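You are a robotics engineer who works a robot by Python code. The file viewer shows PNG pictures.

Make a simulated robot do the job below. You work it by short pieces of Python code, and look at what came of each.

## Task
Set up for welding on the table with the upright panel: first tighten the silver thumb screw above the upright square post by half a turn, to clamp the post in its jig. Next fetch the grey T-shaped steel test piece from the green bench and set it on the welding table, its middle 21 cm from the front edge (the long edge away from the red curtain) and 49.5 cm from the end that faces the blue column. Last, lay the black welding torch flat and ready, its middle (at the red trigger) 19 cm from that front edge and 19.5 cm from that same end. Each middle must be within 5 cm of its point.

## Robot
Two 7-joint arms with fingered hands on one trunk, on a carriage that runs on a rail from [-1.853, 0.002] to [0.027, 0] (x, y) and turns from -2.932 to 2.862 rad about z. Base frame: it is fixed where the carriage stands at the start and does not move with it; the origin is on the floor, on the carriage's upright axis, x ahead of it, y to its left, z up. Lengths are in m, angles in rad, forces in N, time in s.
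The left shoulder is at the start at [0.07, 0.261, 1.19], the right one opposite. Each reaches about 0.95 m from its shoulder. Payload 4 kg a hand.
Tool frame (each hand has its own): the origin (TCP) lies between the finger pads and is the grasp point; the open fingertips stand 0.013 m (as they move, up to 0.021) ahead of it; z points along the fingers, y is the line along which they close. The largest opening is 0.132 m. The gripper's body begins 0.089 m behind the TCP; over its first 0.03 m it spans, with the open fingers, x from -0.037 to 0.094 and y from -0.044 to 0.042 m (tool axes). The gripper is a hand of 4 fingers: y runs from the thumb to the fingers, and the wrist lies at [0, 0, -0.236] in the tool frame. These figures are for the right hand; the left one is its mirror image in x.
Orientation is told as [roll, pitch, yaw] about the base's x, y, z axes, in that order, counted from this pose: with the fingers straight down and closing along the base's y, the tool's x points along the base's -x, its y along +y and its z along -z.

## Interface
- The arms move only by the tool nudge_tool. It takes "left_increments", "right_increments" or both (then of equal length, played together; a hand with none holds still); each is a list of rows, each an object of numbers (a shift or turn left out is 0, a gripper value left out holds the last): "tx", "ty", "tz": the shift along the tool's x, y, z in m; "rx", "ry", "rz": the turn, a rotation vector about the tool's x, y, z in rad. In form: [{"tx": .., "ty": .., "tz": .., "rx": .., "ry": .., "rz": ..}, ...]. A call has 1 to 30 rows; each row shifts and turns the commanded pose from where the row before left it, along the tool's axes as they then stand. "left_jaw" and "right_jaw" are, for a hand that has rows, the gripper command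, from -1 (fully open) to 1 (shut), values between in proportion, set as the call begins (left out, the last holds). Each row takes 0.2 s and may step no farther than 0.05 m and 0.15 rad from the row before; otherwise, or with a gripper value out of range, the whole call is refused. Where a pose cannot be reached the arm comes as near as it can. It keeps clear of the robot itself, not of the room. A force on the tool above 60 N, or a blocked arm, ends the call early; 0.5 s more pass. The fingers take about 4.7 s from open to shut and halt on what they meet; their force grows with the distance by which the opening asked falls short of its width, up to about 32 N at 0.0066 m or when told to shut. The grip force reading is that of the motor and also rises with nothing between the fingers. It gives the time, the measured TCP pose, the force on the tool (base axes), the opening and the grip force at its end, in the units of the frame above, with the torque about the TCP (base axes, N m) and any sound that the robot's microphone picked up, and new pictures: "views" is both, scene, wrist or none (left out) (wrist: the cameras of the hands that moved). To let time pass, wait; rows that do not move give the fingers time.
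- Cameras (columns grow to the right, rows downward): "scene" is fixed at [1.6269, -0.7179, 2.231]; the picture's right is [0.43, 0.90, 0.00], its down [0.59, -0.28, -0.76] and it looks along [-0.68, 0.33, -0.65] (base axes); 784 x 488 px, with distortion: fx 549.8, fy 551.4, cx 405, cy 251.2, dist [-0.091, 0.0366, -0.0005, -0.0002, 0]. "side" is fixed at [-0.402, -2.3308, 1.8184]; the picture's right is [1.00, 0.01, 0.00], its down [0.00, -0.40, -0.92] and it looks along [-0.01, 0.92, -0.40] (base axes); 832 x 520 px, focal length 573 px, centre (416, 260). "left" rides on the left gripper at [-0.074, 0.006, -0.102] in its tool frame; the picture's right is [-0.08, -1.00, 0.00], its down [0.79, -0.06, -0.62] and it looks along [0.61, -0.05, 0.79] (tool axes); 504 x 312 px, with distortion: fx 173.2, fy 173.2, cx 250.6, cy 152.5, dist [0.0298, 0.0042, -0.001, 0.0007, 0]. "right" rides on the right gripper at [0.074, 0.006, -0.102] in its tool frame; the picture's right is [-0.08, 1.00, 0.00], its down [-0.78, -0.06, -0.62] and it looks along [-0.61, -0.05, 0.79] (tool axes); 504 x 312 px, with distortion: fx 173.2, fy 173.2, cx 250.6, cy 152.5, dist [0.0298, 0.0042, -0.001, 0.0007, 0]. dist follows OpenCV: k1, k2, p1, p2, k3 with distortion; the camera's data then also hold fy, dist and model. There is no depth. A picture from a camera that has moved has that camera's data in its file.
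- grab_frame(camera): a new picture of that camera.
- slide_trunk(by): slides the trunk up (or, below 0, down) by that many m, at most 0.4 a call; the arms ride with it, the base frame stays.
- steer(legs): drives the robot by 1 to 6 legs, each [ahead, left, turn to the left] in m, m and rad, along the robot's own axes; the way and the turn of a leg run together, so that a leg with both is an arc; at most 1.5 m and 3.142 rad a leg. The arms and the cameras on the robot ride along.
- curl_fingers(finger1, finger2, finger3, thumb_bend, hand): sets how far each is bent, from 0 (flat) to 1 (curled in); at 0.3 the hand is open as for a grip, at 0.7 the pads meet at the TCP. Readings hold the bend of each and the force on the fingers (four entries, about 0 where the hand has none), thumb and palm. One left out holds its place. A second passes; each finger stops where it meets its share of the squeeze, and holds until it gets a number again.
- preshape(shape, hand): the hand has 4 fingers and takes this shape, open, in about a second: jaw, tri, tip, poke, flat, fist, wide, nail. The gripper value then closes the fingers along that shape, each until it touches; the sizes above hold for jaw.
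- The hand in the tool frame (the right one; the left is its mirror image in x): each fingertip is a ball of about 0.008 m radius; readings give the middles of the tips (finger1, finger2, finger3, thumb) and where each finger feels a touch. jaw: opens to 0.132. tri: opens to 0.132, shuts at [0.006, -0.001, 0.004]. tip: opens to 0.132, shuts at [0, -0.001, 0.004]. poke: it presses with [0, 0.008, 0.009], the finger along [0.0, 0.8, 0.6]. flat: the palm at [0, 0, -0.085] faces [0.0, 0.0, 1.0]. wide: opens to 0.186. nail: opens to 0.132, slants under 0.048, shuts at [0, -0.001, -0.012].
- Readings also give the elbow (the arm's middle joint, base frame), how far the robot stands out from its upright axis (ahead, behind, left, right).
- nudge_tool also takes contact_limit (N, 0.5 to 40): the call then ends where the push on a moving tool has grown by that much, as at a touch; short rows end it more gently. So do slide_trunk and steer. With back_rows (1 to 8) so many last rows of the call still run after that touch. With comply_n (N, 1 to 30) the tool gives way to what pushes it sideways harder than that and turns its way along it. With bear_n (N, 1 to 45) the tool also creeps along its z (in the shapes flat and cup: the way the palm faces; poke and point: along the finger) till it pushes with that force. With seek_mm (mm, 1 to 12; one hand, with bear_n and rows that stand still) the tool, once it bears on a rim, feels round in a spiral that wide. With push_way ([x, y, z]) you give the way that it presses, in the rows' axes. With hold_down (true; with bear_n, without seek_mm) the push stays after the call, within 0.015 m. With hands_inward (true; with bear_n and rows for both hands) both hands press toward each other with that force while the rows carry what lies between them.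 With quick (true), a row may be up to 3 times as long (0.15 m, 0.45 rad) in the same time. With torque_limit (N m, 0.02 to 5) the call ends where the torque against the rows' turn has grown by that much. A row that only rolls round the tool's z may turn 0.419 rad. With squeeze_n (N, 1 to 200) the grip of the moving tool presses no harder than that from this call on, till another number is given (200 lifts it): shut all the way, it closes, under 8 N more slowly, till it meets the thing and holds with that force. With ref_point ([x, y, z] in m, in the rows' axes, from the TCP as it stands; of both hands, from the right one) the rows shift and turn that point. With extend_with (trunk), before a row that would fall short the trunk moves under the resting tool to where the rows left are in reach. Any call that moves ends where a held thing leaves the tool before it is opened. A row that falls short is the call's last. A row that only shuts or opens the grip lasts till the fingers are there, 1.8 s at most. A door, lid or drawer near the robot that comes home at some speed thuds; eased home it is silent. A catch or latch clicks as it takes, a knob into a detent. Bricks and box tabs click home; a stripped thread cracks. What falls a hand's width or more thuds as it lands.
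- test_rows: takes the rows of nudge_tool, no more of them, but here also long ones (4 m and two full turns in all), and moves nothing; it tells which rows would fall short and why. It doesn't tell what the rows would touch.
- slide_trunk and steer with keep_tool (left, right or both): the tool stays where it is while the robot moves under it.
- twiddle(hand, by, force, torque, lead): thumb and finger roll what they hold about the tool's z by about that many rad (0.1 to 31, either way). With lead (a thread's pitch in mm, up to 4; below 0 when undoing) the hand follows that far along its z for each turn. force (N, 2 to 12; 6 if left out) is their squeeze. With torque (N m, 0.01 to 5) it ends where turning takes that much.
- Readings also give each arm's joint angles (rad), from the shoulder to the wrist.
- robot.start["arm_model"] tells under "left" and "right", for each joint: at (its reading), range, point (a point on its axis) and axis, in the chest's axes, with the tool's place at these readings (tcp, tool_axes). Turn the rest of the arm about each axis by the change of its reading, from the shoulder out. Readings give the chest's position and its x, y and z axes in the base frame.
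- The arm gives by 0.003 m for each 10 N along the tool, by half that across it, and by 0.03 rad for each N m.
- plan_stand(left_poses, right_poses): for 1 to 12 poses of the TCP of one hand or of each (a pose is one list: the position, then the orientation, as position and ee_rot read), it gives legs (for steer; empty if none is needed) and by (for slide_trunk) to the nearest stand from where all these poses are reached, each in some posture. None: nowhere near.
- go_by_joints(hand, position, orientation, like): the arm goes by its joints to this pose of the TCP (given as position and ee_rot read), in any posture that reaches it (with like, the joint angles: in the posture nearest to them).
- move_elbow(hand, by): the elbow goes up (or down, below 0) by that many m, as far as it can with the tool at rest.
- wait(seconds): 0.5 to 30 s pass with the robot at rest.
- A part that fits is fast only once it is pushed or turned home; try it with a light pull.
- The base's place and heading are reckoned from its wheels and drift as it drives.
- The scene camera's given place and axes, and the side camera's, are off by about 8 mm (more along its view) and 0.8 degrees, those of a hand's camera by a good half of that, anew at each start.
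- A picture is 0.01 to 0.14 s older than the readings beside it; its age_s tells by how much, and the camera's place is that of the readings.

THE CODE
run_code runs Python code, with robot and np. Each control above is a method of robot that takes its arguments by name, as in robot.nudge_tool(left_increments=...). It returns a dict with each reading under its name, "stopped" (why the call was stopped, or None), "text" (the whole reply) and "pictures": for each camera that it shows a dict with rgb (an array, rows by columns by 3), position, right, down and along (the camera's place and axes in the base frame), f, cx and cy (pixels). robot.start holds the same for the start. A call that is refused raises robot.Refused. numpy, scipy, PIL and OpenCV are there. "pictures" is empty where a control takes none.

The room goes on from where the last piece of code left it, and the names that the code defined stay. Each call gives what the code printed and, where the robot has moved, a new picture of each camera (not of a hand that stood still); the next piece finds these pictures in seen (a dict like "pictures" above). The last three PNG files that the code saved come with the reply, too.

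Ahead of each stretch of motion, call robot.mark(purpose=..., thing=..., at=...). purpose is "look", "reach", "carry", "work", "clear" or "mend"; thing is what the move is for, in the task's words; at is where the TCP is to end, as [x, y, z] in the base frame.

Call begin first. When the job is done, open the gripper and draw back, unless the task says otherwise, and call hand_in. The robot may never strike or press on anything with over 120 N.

Request:
begin()

```text
The code runs in /workdir/runs/start0.
time: 0.0
left_position: [0.4679, 0.3046, 1.3692]
left_ee_rot: [0.0, 0.0, 0.002]
left_force: [0.3, -0.1, 0.7]
left_wrist_torque: [-0.05, 0.02, 0.03]
left_finger_gap: 0.1321
left_grasp_force: 0.0
left_shape: jaw
left_bend: [0.3, 0.3, 0.3, 0.3]
left_finger forces: [0.1, 0.0, 0.1, 0.1, 0.1, 0.0]
left_fingertips: [[-0.0225, 0.0739, 0.0044], [-0.0003, 0.0739, 0.0055], [0.023, 0.0738, 0.0054], [0.0, -0.0759, 0.0039]]
left_joint angles: [-0.307, 2.56, 0.632, 1.29, -0.677, 1.857, -1.229]
left_elbow: [0.1908, 0.4471, 1.4878]
right_position: [0.651, -0.1596, 1.3446]
right_ee_rot: [0.0, -0.001, -0.003]
right_force: [0.4, 0.3, 0.0]
right_wrist_torque: [0.02, 0.01, -0.01]
right_finger_gap: 0.132
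right_grasp_force: 0.0
right_shape: jaw
right_bend: [0.3, 0.3, 0.3, 0.3]
right_finger forces: [0.0, 0.0, 0.0, 0.1, 0.0, 0.0]
right_fingertips: [[0.0237, 0.0744, 0.0052], [0.0001, 0.0745, 0.005], [-0.0233, 0.0735, 0.0048], [-0.0005, -0.0753, 0.0036]]
right_joint angles: [2.271, 0.065, -1.82, 0.639, 2.159, -2.011, -0.949]
right_elbow: [0.362, -0.2529, 1.4293]
trunk travel left (down, up): [-0.667, 0.273]
robot x, y, heading: [-0.0006, 0.0042, 0.001]
stands out: [0.701, 2.063, 0.531, 0.333]
chest position: [-0.0005, -0.0009, 1.1906]
chest axes: [[1.0, 0.0, 0.0], [0.0, 1.0, 0.0], [0.0, 0.0, 1.0]]
at 0 s; pictures: scene, right, left, side
```

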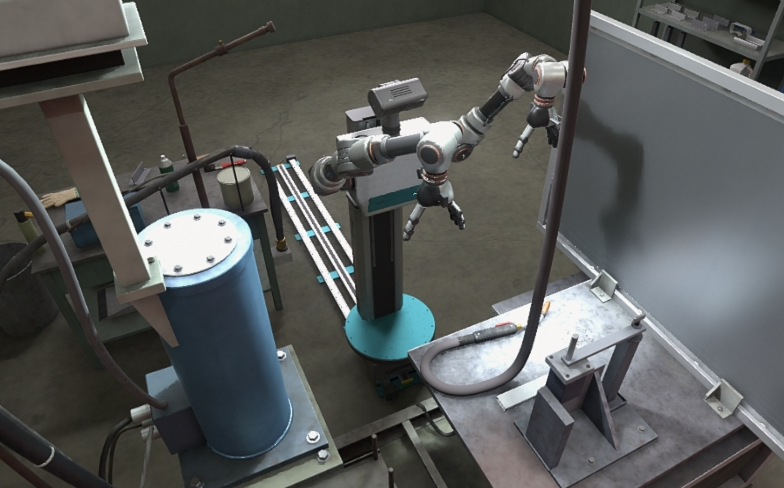

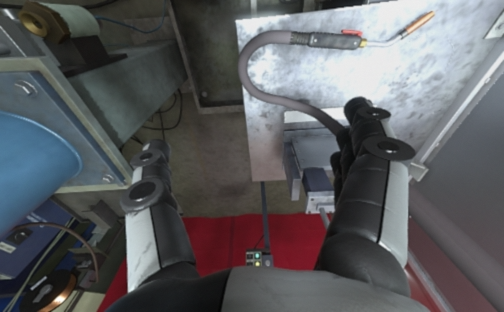

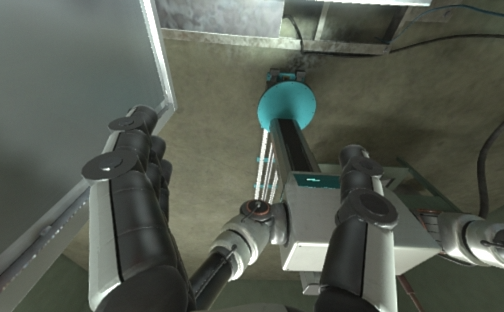

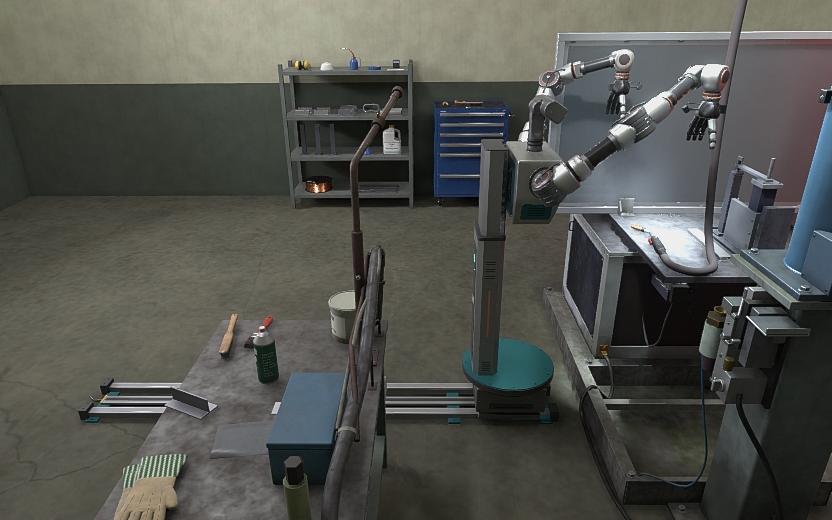

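```python
import cv2, json
from PIL import Image
S=robot.start
print(S.keys())
for k,p in S['pictures'].items():
    print(k,{a:(b if a!='rgb' else b.shape) for a,b in p.items()})
print(json.dumps(S['arm_model']))
P0=S['pictures']
def crop(p,x0,y0,x1,y1,s,name,grid=True):
    im=p['rgb'] if isinstance(p,dict) else p
    c=im[y0:y1,x0:x1]
    c=cv2.resize(c,None,fx=s,fy=s,interpolation=cv2.INTER_CUBIC).copy()
    if grid:
        st=10 if (x1-x0)<=130 else (20 if (x1-x0)<=300 else 50)
        for x in range((x0+st-1)//st*st,x1,st):
            X=int((x-x0+.5)*s); cv2.line(c,(X,0),(X,8),(255,255,0),1); cv2.putText(c,str(x),(X-10,20),0,0.35,(255,255,0),1)
        for y in range((y0+st-1)//st*st,y1,st):
            Y=int((y-y0+.5)*s); cv2.line(c,(0,Y),(8,Y),(255,255,0),1); cv2.putText(c,str(y),(10,Y+3),0,0.35,(255,255,0),1)
    Image.fromarray(c).save(name)
    return c
crop(P0['scene'],400,260,784,488,3,'a.png')
crop(P0['side'],590,130,832,320,5,'b.png')
crop(P0['right'],220,0,504,240,4,'c.png')
```

```text
dict_keys(['stopped', 'text', 'time', 'left_position', 'left_ee_rot', 'left_force', 'left_wrist_torque', 'left_finger_gap', 'left_grasp_force', 'left_shape', 'left_bend', 'left_finger forces', 'left_fingertips', 'left_joint angles', 'left_elbow', 'right_position', 'right_ee_rot', 'right_force', 'right_wrist_torque', 'right_finger_gap', 'right_grasp_force', 'right_shape', 'right_bend', 'right_finger forces', 'right_fingertips', 'right_joint angles', 'right_elbow', 'trunk travel left (down, up)', 'robot x, y, heading', 'stands out', 'chest position', 'chest axes', 'pictures', 'arm_model'])
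scene {'position': array([ 1.6269, -0.7179,  2.231 ]), 'right': array([0.4327, 0.9016, 0.    ]), 'down': array([ 0.5888, -0.2826, -0.7572]), 'along': array([-0.6827,  0.3276, -0.6531]), 'f': 549.8, 'cx': 405.0, 'cy': 251.2, 'fy': 551.4, 'dist': array([-0.091 ,  0.0366, -0.0005, -0.0002,  0.    ]), 'model': 'radial', 'age_s': 0.061, 'rgb': (488, 784, 3)}
right {'position': array([ 0.5776, -0.1538,  1.4473]), 'right': array([ 7.80e-02,  9.97e-01, -6.00e-04]), 'down': array([ 0.7845, -0.0611,  0.6171]), 'along': array([ 0.6152, -0.0486, -0.7869]), 'f': 173.2, 'cx': 250.6, 'cy': 152.5, 'fy': 173.2, 'dist': array([ 0.0298,  0.0042, -0.001 ,  0.0007,  0.    ]), 'model': 'radial', 'age_s': 0.02, 'rgb': (312, 504, 3)}
left {'position': array([0.5419, 0.3103, 1.4709]), 'right': array([ 0.077 , -0.997 ,  0.0027]), 'down': array([-0.7843, -0.0589,  0.6176]), 'along': array([-0.6156, -0.0497, -0.7865]), 'f': 173.2, 'cx': 250.6, 'cy': 152.5, 'fy': 173.2, 'dist': array([ 0.0298,  0.0042, -0.001 ,  0.0007,  0.    ]), 'model': 'radial', 'age_s': 0.021, 'rgb': (312, 504, 3)}
side {'position': array([-0.402 , -2.3308,  1.8184]), 'right': array([1.    , 0.0096, 0.    ]), 'down': array([ 0.0038, -0.3951, -0.9186]), 'along': array([-0.0088,  0.9186, -0.3951]), 'f': 573.0, 'cx': 416.0, 'cy': 260.0, 'age_s': 0.07, 'rgb': (520, 832, 3)}
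{"left": {"at": [-0.3077, 2.56005, 0.63129, 1.28997, -0.67701, 1.85668, -1.22871], "range": [[-1.15192, 2.96706], [-0.40143, 2.56563], [-2.56563, 2.56563], [0.03491, 2.51327], [-2.86234, 2.86234], [-2.00713, 2.00713], [-3.00197, 3.00197]], "point": [[0.07, 0.1879, 0.0], [0.07, 0.261, 0.0], [0.0983, 0.3224, 0.089], [0.1915, 0.4502, 0.2987], [0.2871, 0.4371, 0.352], [0.4685, 0.3038, 0.4156], [0.4685, 0.3038, 0.3606]], "axis": [[0.0, -1.0, 0.0], [0.953, 0.0, -0.3029], [-0.2531, -0.5493, -0.7963], [0.4281, 0.6746, -0.6014], [-0.9037, 0.3216, -0.2826], [0.3354, 0.9421, -0.0006], [-0.0004, 0.0007, 1.0]], "slides": [false, false, false, false, false, false, false], "tcp": [0.4685, 0.3036, 0.1792], "tool_axes": [[-1.0, -0.0001, -0.0004], [-0.0001, 1.0, -0.0007], [0.0004, -0.0007, -1.0]]}, "right": {"at": [2.27015, 0.0644, -1.82038, 0.63931, 2.1595, -2.00992, -0.94998], "range": [[-1.15192, 2.96706], [-0.40143, 2.56563], [-2.56563, 2.56563], [0.03491, 2.51327], [-2.86234, 2.86234], [-2.00713, 2.00713], [-3.00197, 3.00197]], "point": [[0.07, -0.188, 0.0], [0.07, -0.2611, 0.0], [0.1554, -0.2683, 0.0718], [0.361, -0.2548, 0.2347], [0.448, -0.2247, 0.2955], [0.651, -0.1594, 0.3914], [0.651, -0.1594, 0.3364]], "axis": [[0.0, -1.0, 0.0], [0.6437, 0.0, -0.7653], [0.7637, -0.0644, 0.6423], [-0.6116, 0.2464, 0.7518], [0.7362, 0.5253, 0.4267], [0.5806, -0.8142, 0.0006], [0.0016, 0.0005, -1.0]], "slides": [false, false, false, false, false, false, false], "tcp": [0.6513, -0.1593, 0.1551], "tool_axes": [[-1.0, 0.0012, -0.0016], [0.0012, 1.0, 0.0005], [0.0016, 0.0005, -1.0]]}}
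at 0 s; pictures: a.png, b.png, c.png
```

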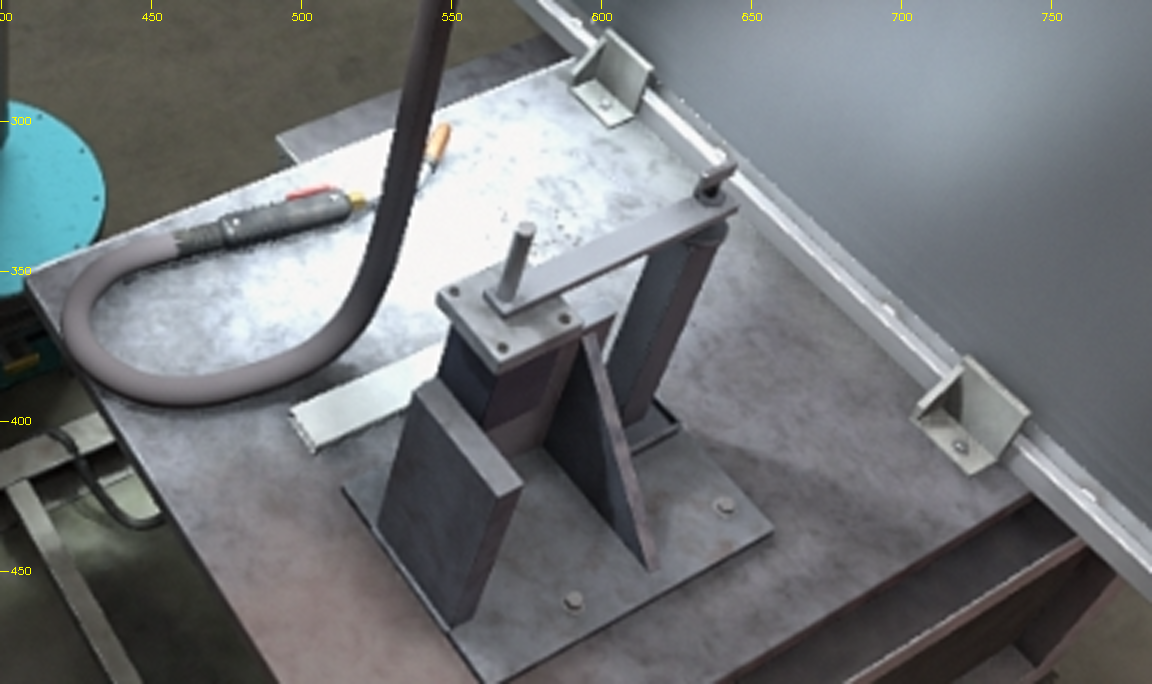

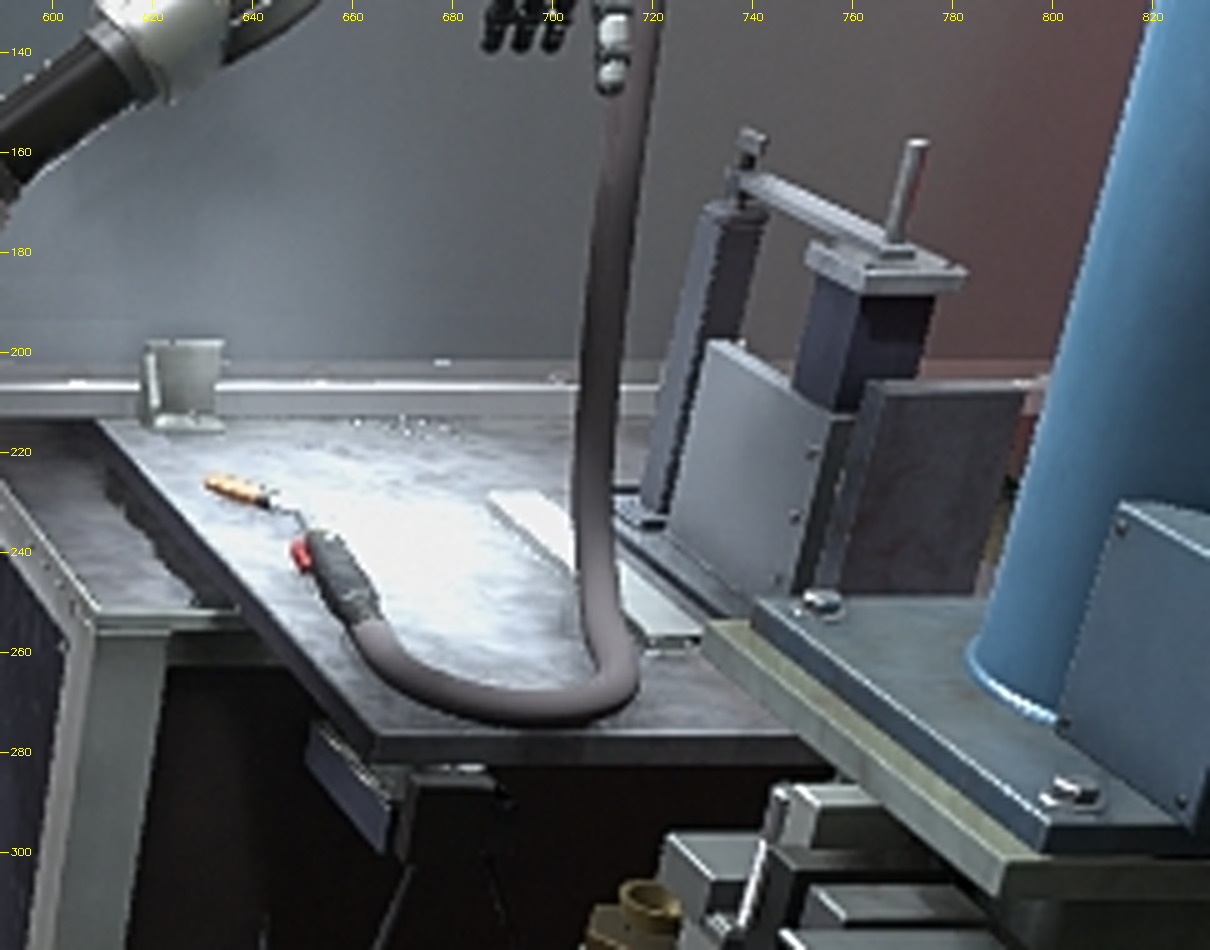

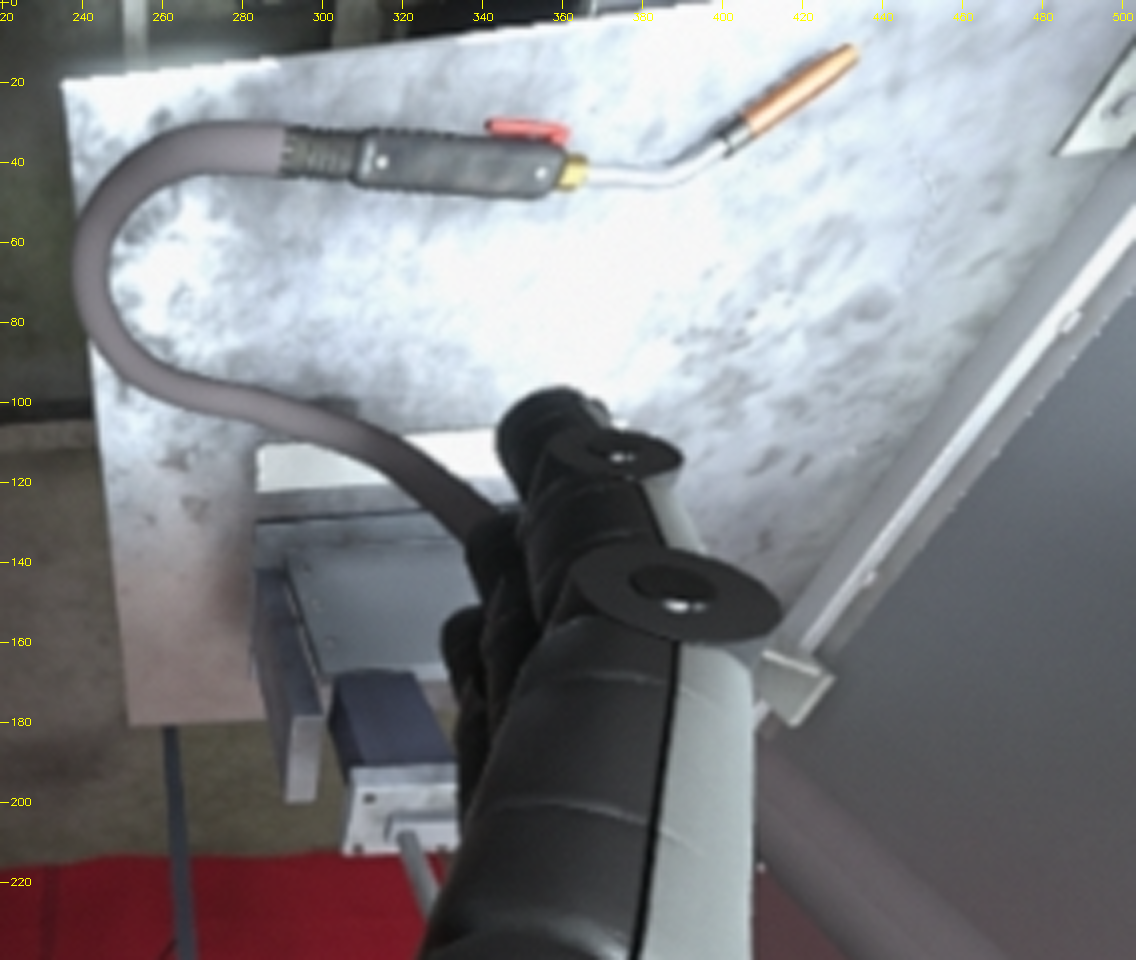

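```python
from scipy.spatial.transform import Rotation as Rot
from scipy.optimize import least_squares
def Kd(p):
    K=np.array([[p['f'],0,p['cx']],[0,p.get('fy',p['f']),p['cy']],[0,0,1.]])
    return K,np.array(p.get('dist',np.zeros(5)),float)
def Rc(p):
    R=np.array([p['right'],p['down'],p['along']]).T
    u,s,v=np.linalg.svd(R); return u@v
def ray(p,uv):
    K,d=Kd(p)
    n=cv2.undistortPointsIter(np.array([[uv]],float),K,d,None,None,(3,100,1e-10))[0,0]
    v=Rc(p)@np.array([n[0],n[1],1]); return np.array(p['position']),v/np.linalg.norm(v)
def proj(p,X):
    K,d=Kd(p); X=np.atleast_2d(X).astype(float)
    c=(X-p['position'])@Rc(p)
    return cv2.projectPoints(c,np.zeros(3),np.zeros(3),K,d)[0][:,0].squeeze()
def tri(*obs):
    A=np.zeros((3,3));b=np.zeros(3)
    for p,uv in obs:
        o,v=ray(p,uv);M=np.eye(3)-np.outer(v,v);A+=M;b+=M@o
    X=np.linalg.solve(A,b)
    return X.round(4),[(proj(p,X)-uv).round(1).tolist() for p,uv in obs]
def onz(p,uv,z):
    o,v=ray(p,uv);return (o+v*(z-o[2])/v[2]).round(4)
sc,sd,rc,lc=P0['scene'],P0['side'],P0['right'],P0['left']
print('corner',tri((sc,(407.7,352.3)),(sd,(665,276.3)),(rc,(235,20))))
print('tip',tri((sc,(548,301.5)),(sd,(631,226)),(rc,(433,12.5))))
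print('trigger',tri((sc,(503,323.3)),(sd,(649.7,240.5)),(rc,(351.5,31.5))))
print('screw',tri((sc,(638,318)),(sd,(740,157.5))))
print('rod',tri((sc,(575,336)),(sd,(773,158))))
crop(sc,615,295,665,350,16,'a.png')
crop(sd,720,145,765,190,18,'b.png')
crop(sd,100,300,400,520,4,'c.png')
```

```text
corner (array([ 0.5947, -0.2054,  0.8231]), [[2.0, -4.9], [0.4, 2.9], [-1.7, 3.4]])
tip (array([0.6287, 0.3176, 0.852 ]), [[-0.4, -3.6], [0.7, 2.4], [0.2, 2.8]])
trigger (array([0.6464, 0.1196, 0.8545]), [[0.3, -4.1], [0.5, 2.3], [-0.9, 2.9]])
screw (array([1.0374, 0.2256, 1.2141]), [[0.9, -5.3], [1.8, 2.5]])
rod (array([1.0457e+00, 1.0000e-03, 1.2665e+00]), [[0.9, -4.9], [1.8, 2.2]])
at 0 s; pictures: a.png, b.png, c.png
```

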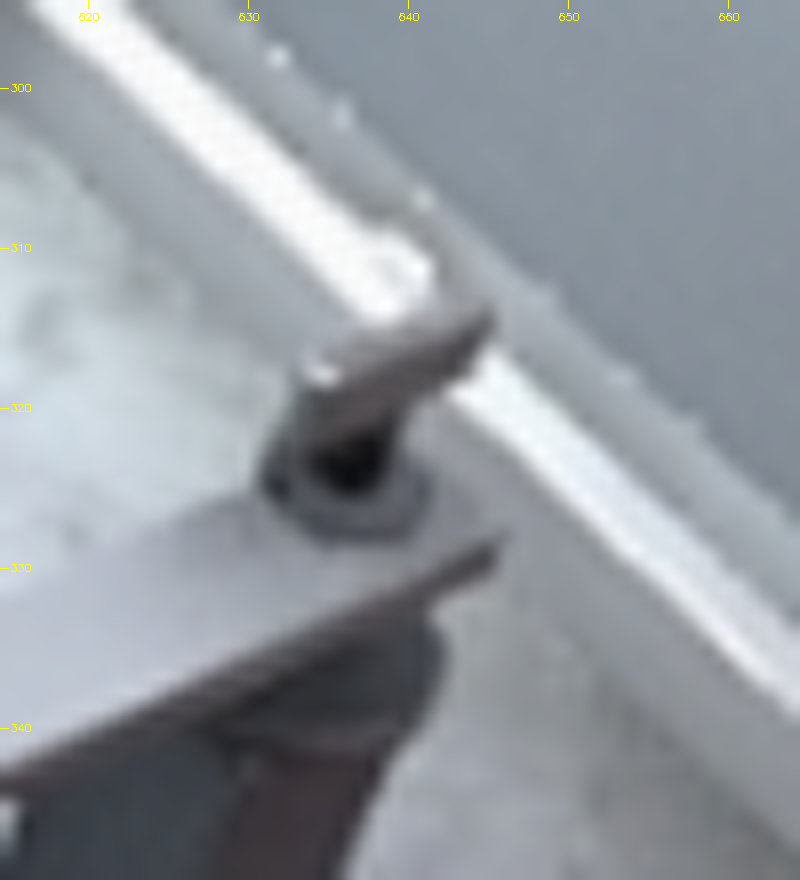

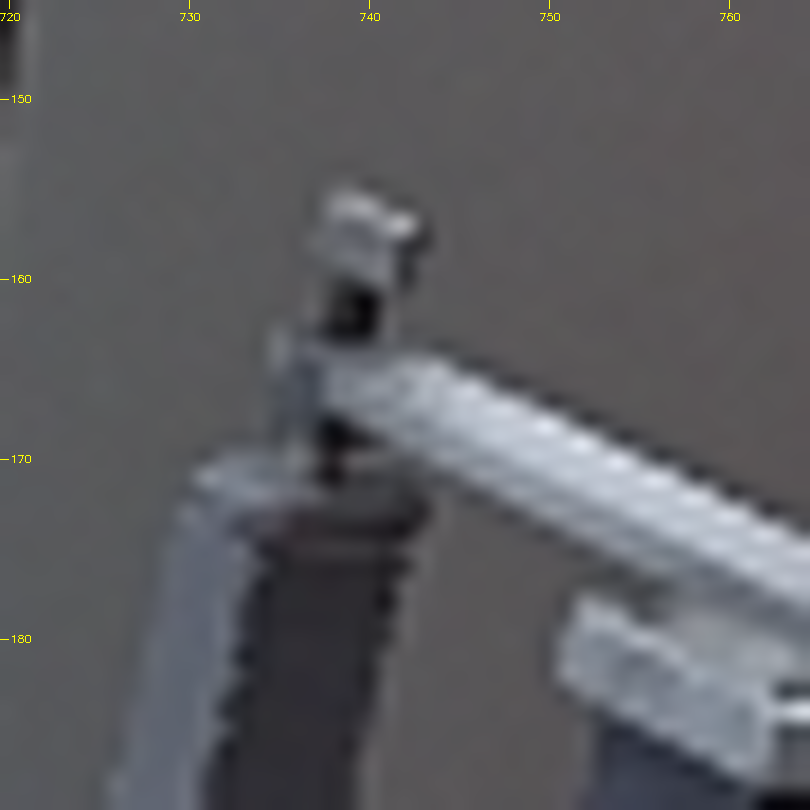

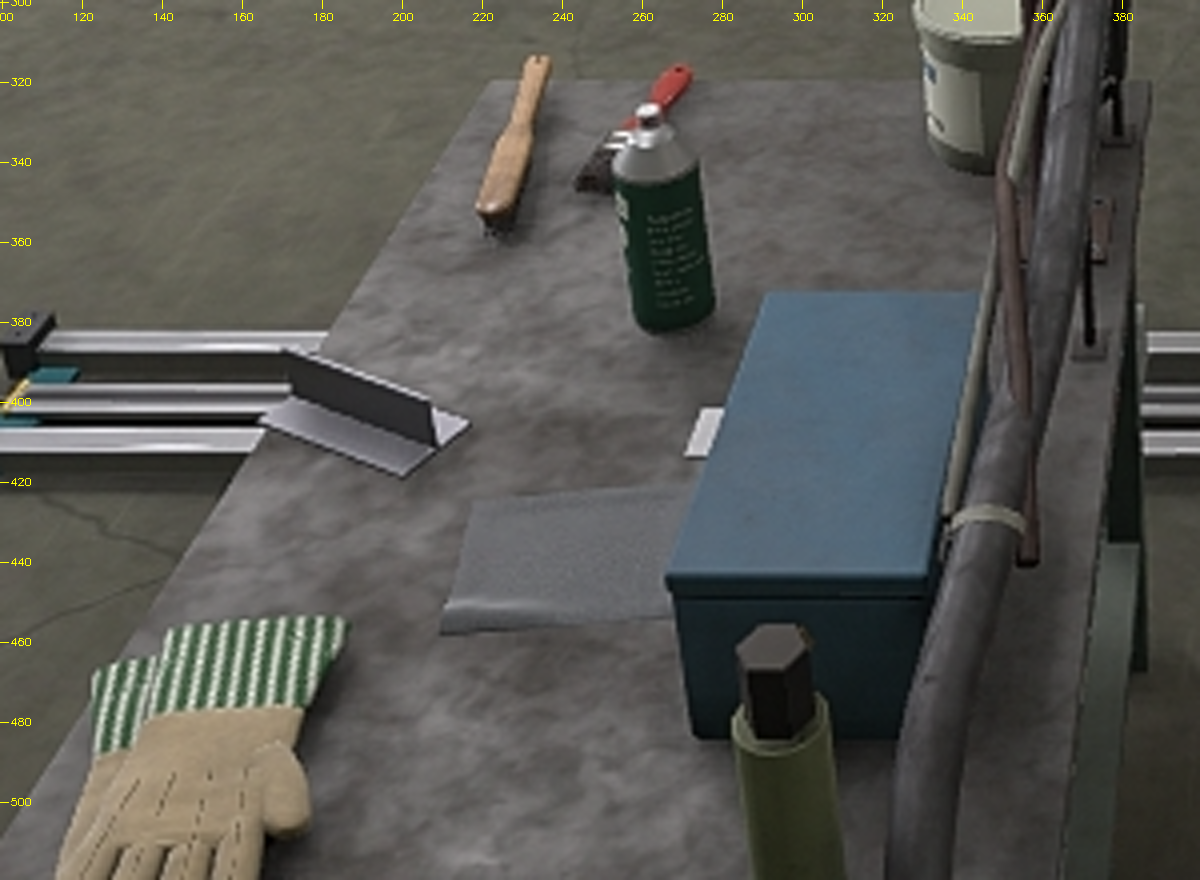

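```python
def avg(cam,n=6):
    fs=[robot.grab_frame(camera=cam)['pictures'][cam] for i in range(n)]
    p=dict(fs[-1]); p['rgb']=np.mean([f['rgb'] for f in fs],0).round().astype(np.uint8); return p
sc=avg('scene');sd=avg('side');rc=avg('right',3);lc=avg('left',3)
R0=np.diag([-1.,1,-1])
def Rof(e): return Rot.from_euler('xyz',e).as_matrix()@R0
def eof(R): return Rot.from_matrix(R@R0).as_euler('xyz')
def tips(s,h):
    return np.array(s[h+'_position'])+np.array(s[h+'_fingertips'])@Rof(s[h+'_ee_rot']).T
def cropm(p,x0,y0,x1,y1,s,name,pts=(),lines=(),gam=1):
    im=p['rgb']
    if gam!=1: im=(255*(im/255.)**gam).astype(np.uint8)
    c=crop(im,x0,y0,x1,y1,s,name)
    f=lambda X:tuple(int(round(a)) for a in (proj(p,X)-[x0,y0]+.5)*s)
    for X in pts: cv2.circle(c,f(X),3,(255,0,0),-1)
    for L in lines:
        for a,b in zip(L[:-1],L[1:]):
            a=np.array(a,float);b=np.array(b,float)
            for t in range(8): cv2.line(c,f(a+(b-a)*t/8),f(a+(b-a)*(t+1)/8),(0,255,0),1)
    Image.fromarray(c).save(name)
T=np.vstack([tips(S,'left'),tips(S,'right')])
print(proj(sc,T),proj(sd,T))
cropm(sc,390,100,580,250,6,'a.png',T,gam=.7)
cropm(sd,595,70,735,160,9,'b.png',T,gam=.7)
cropm(sc,20,130,310,330,4,'c.png',gam=.7)
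```

```text
[[563.86958834 147.48257088]
 [559.38177469 144.5302842 ]
 [554.79688533 141.14841389]
 [520.35231255 154.44979103]
 [456.52364903 216.73470884]
 [460.95736378 221.54242015]
 [465.08751897 226.52760713]
 [410.22041382 236.67881765]] [[613.78165033 119.90858266]
 [608.95710539 120.14285785]
 [603.93713317 120.11813254]
 [619.20500851 125.58889795]
 [684.48889683 146.75656291]
 [690.55041931 146.71042375]
 [696.68492934 146.72419302]
 [708.22303422 155.03704961]]
at 0 s; pictures: a.png, b.png, c.png
```

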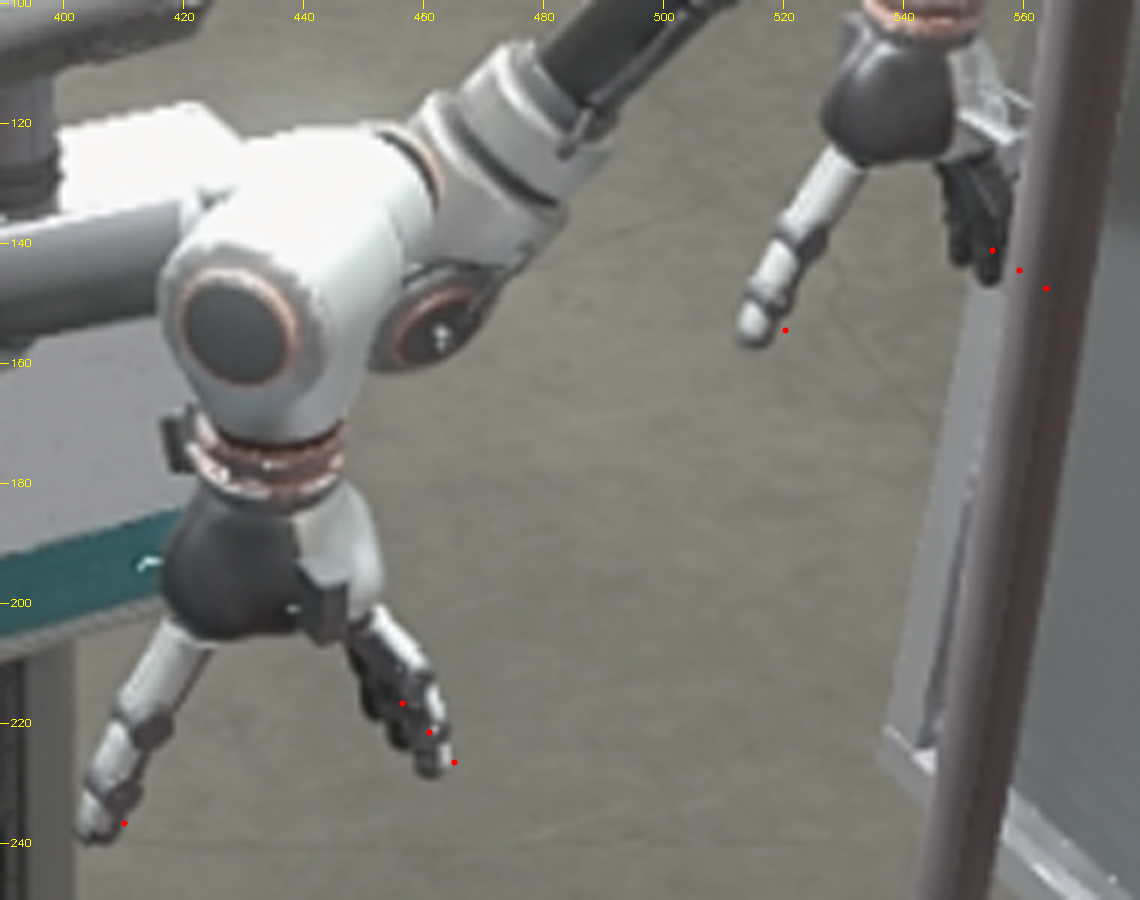

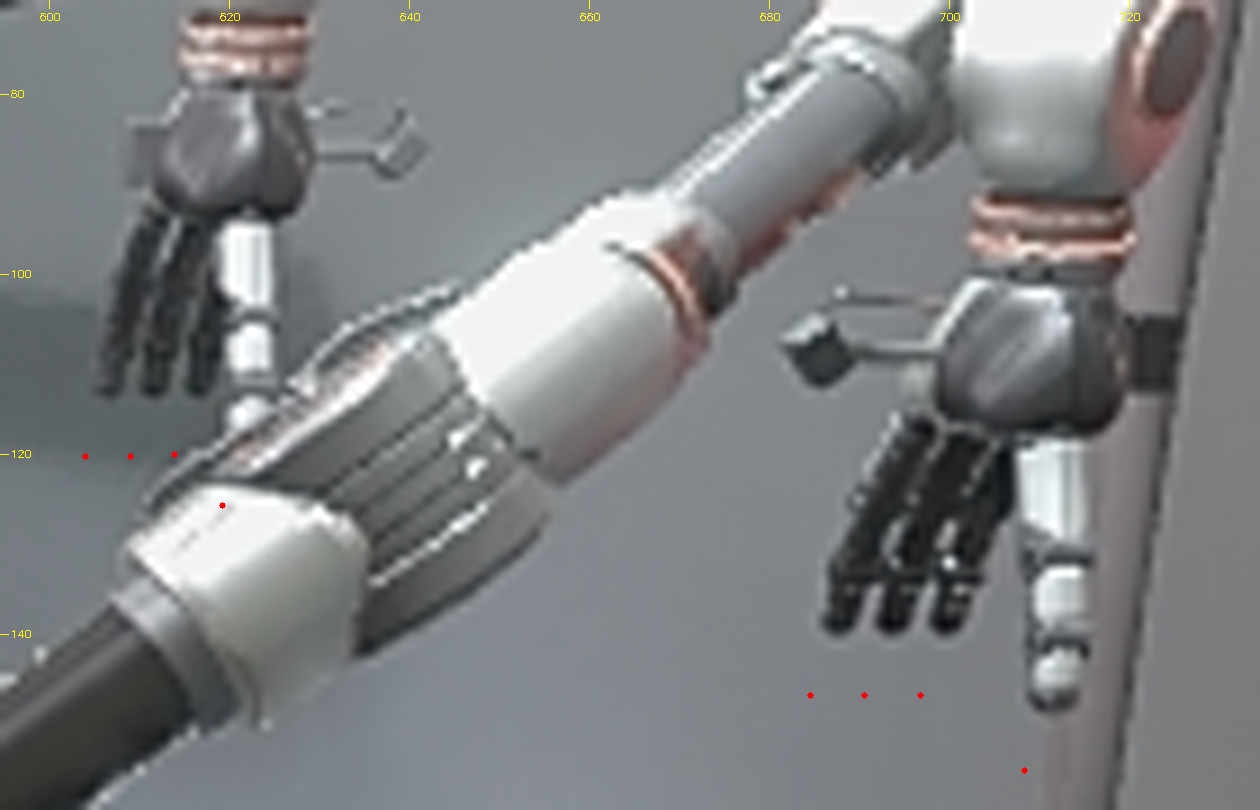

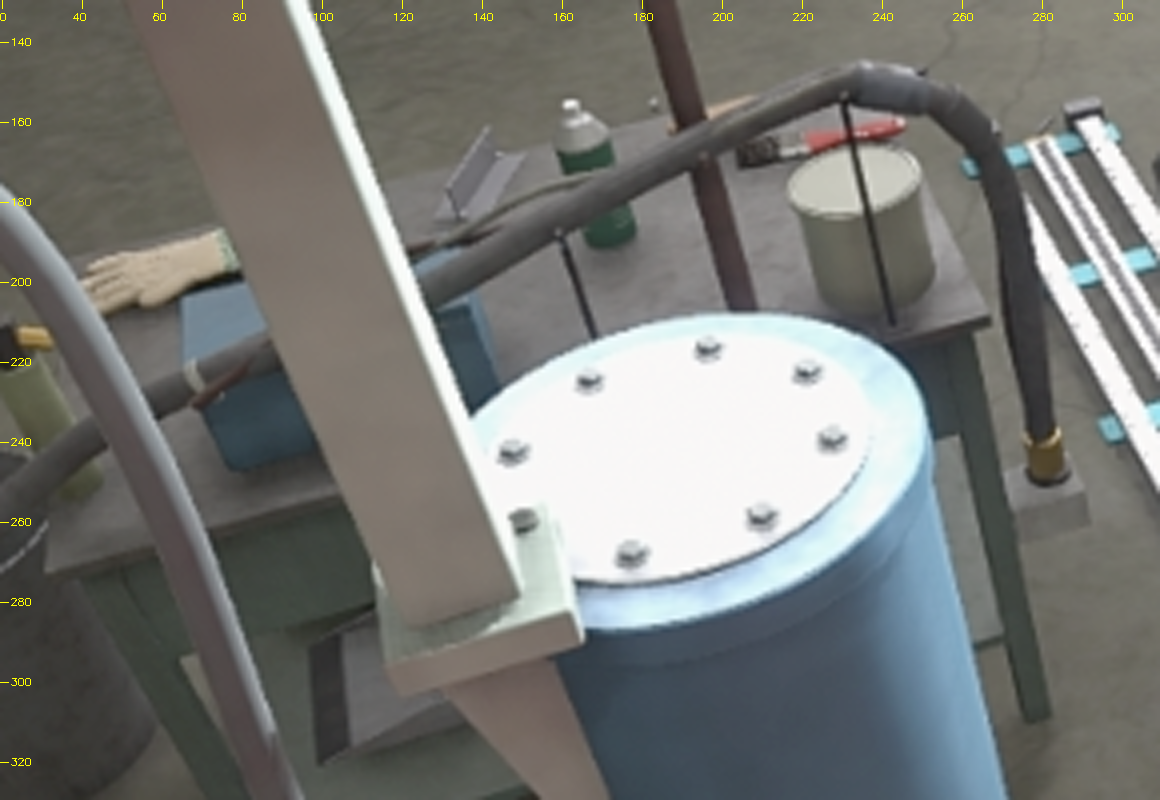

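```python
cropm(sc,115,140,185,200,14,'a.png',gam=.7)
cropm(sd,155,375,230,430,14,'b.png',gam=.7)
cropm(sc,485,320,665,488,6,'c.png',gam=.8)
```

```text
at 0 s; pictures: a.png, b.png, c.png
```

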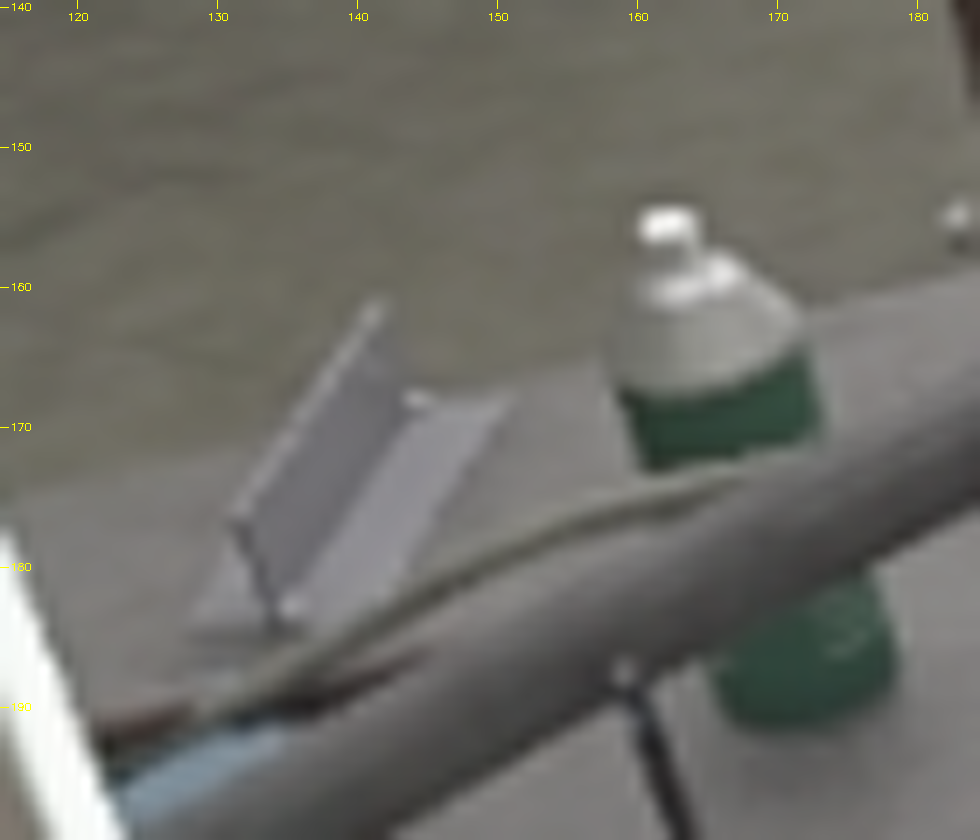

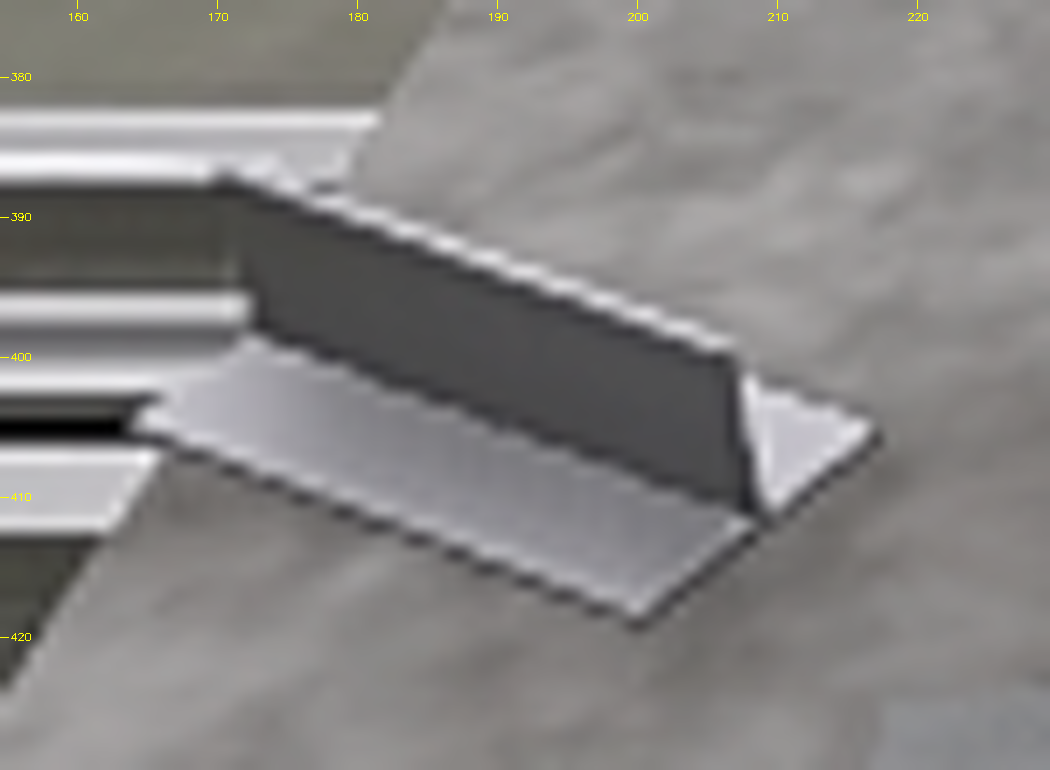

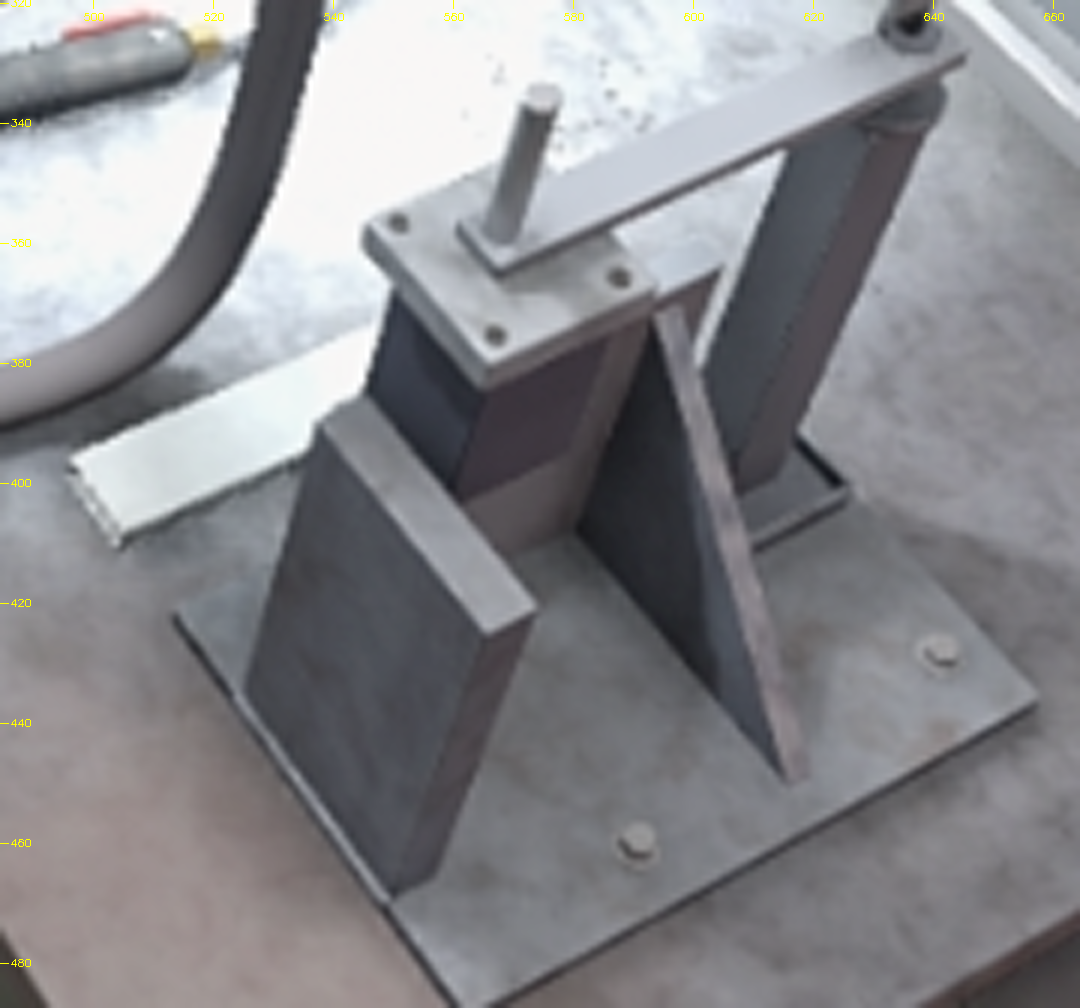

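```python
cropm(sd,680,145,800,270,9,'a.png',gam=.8)
cropm(rc,230,90,350,230,8,'b.png',gam=1)
cropm(sd,540,20,832,300,4,'c.png',gam=.8)
```

```text
at 0 s; pictures: a.png, b.png, c.png
```

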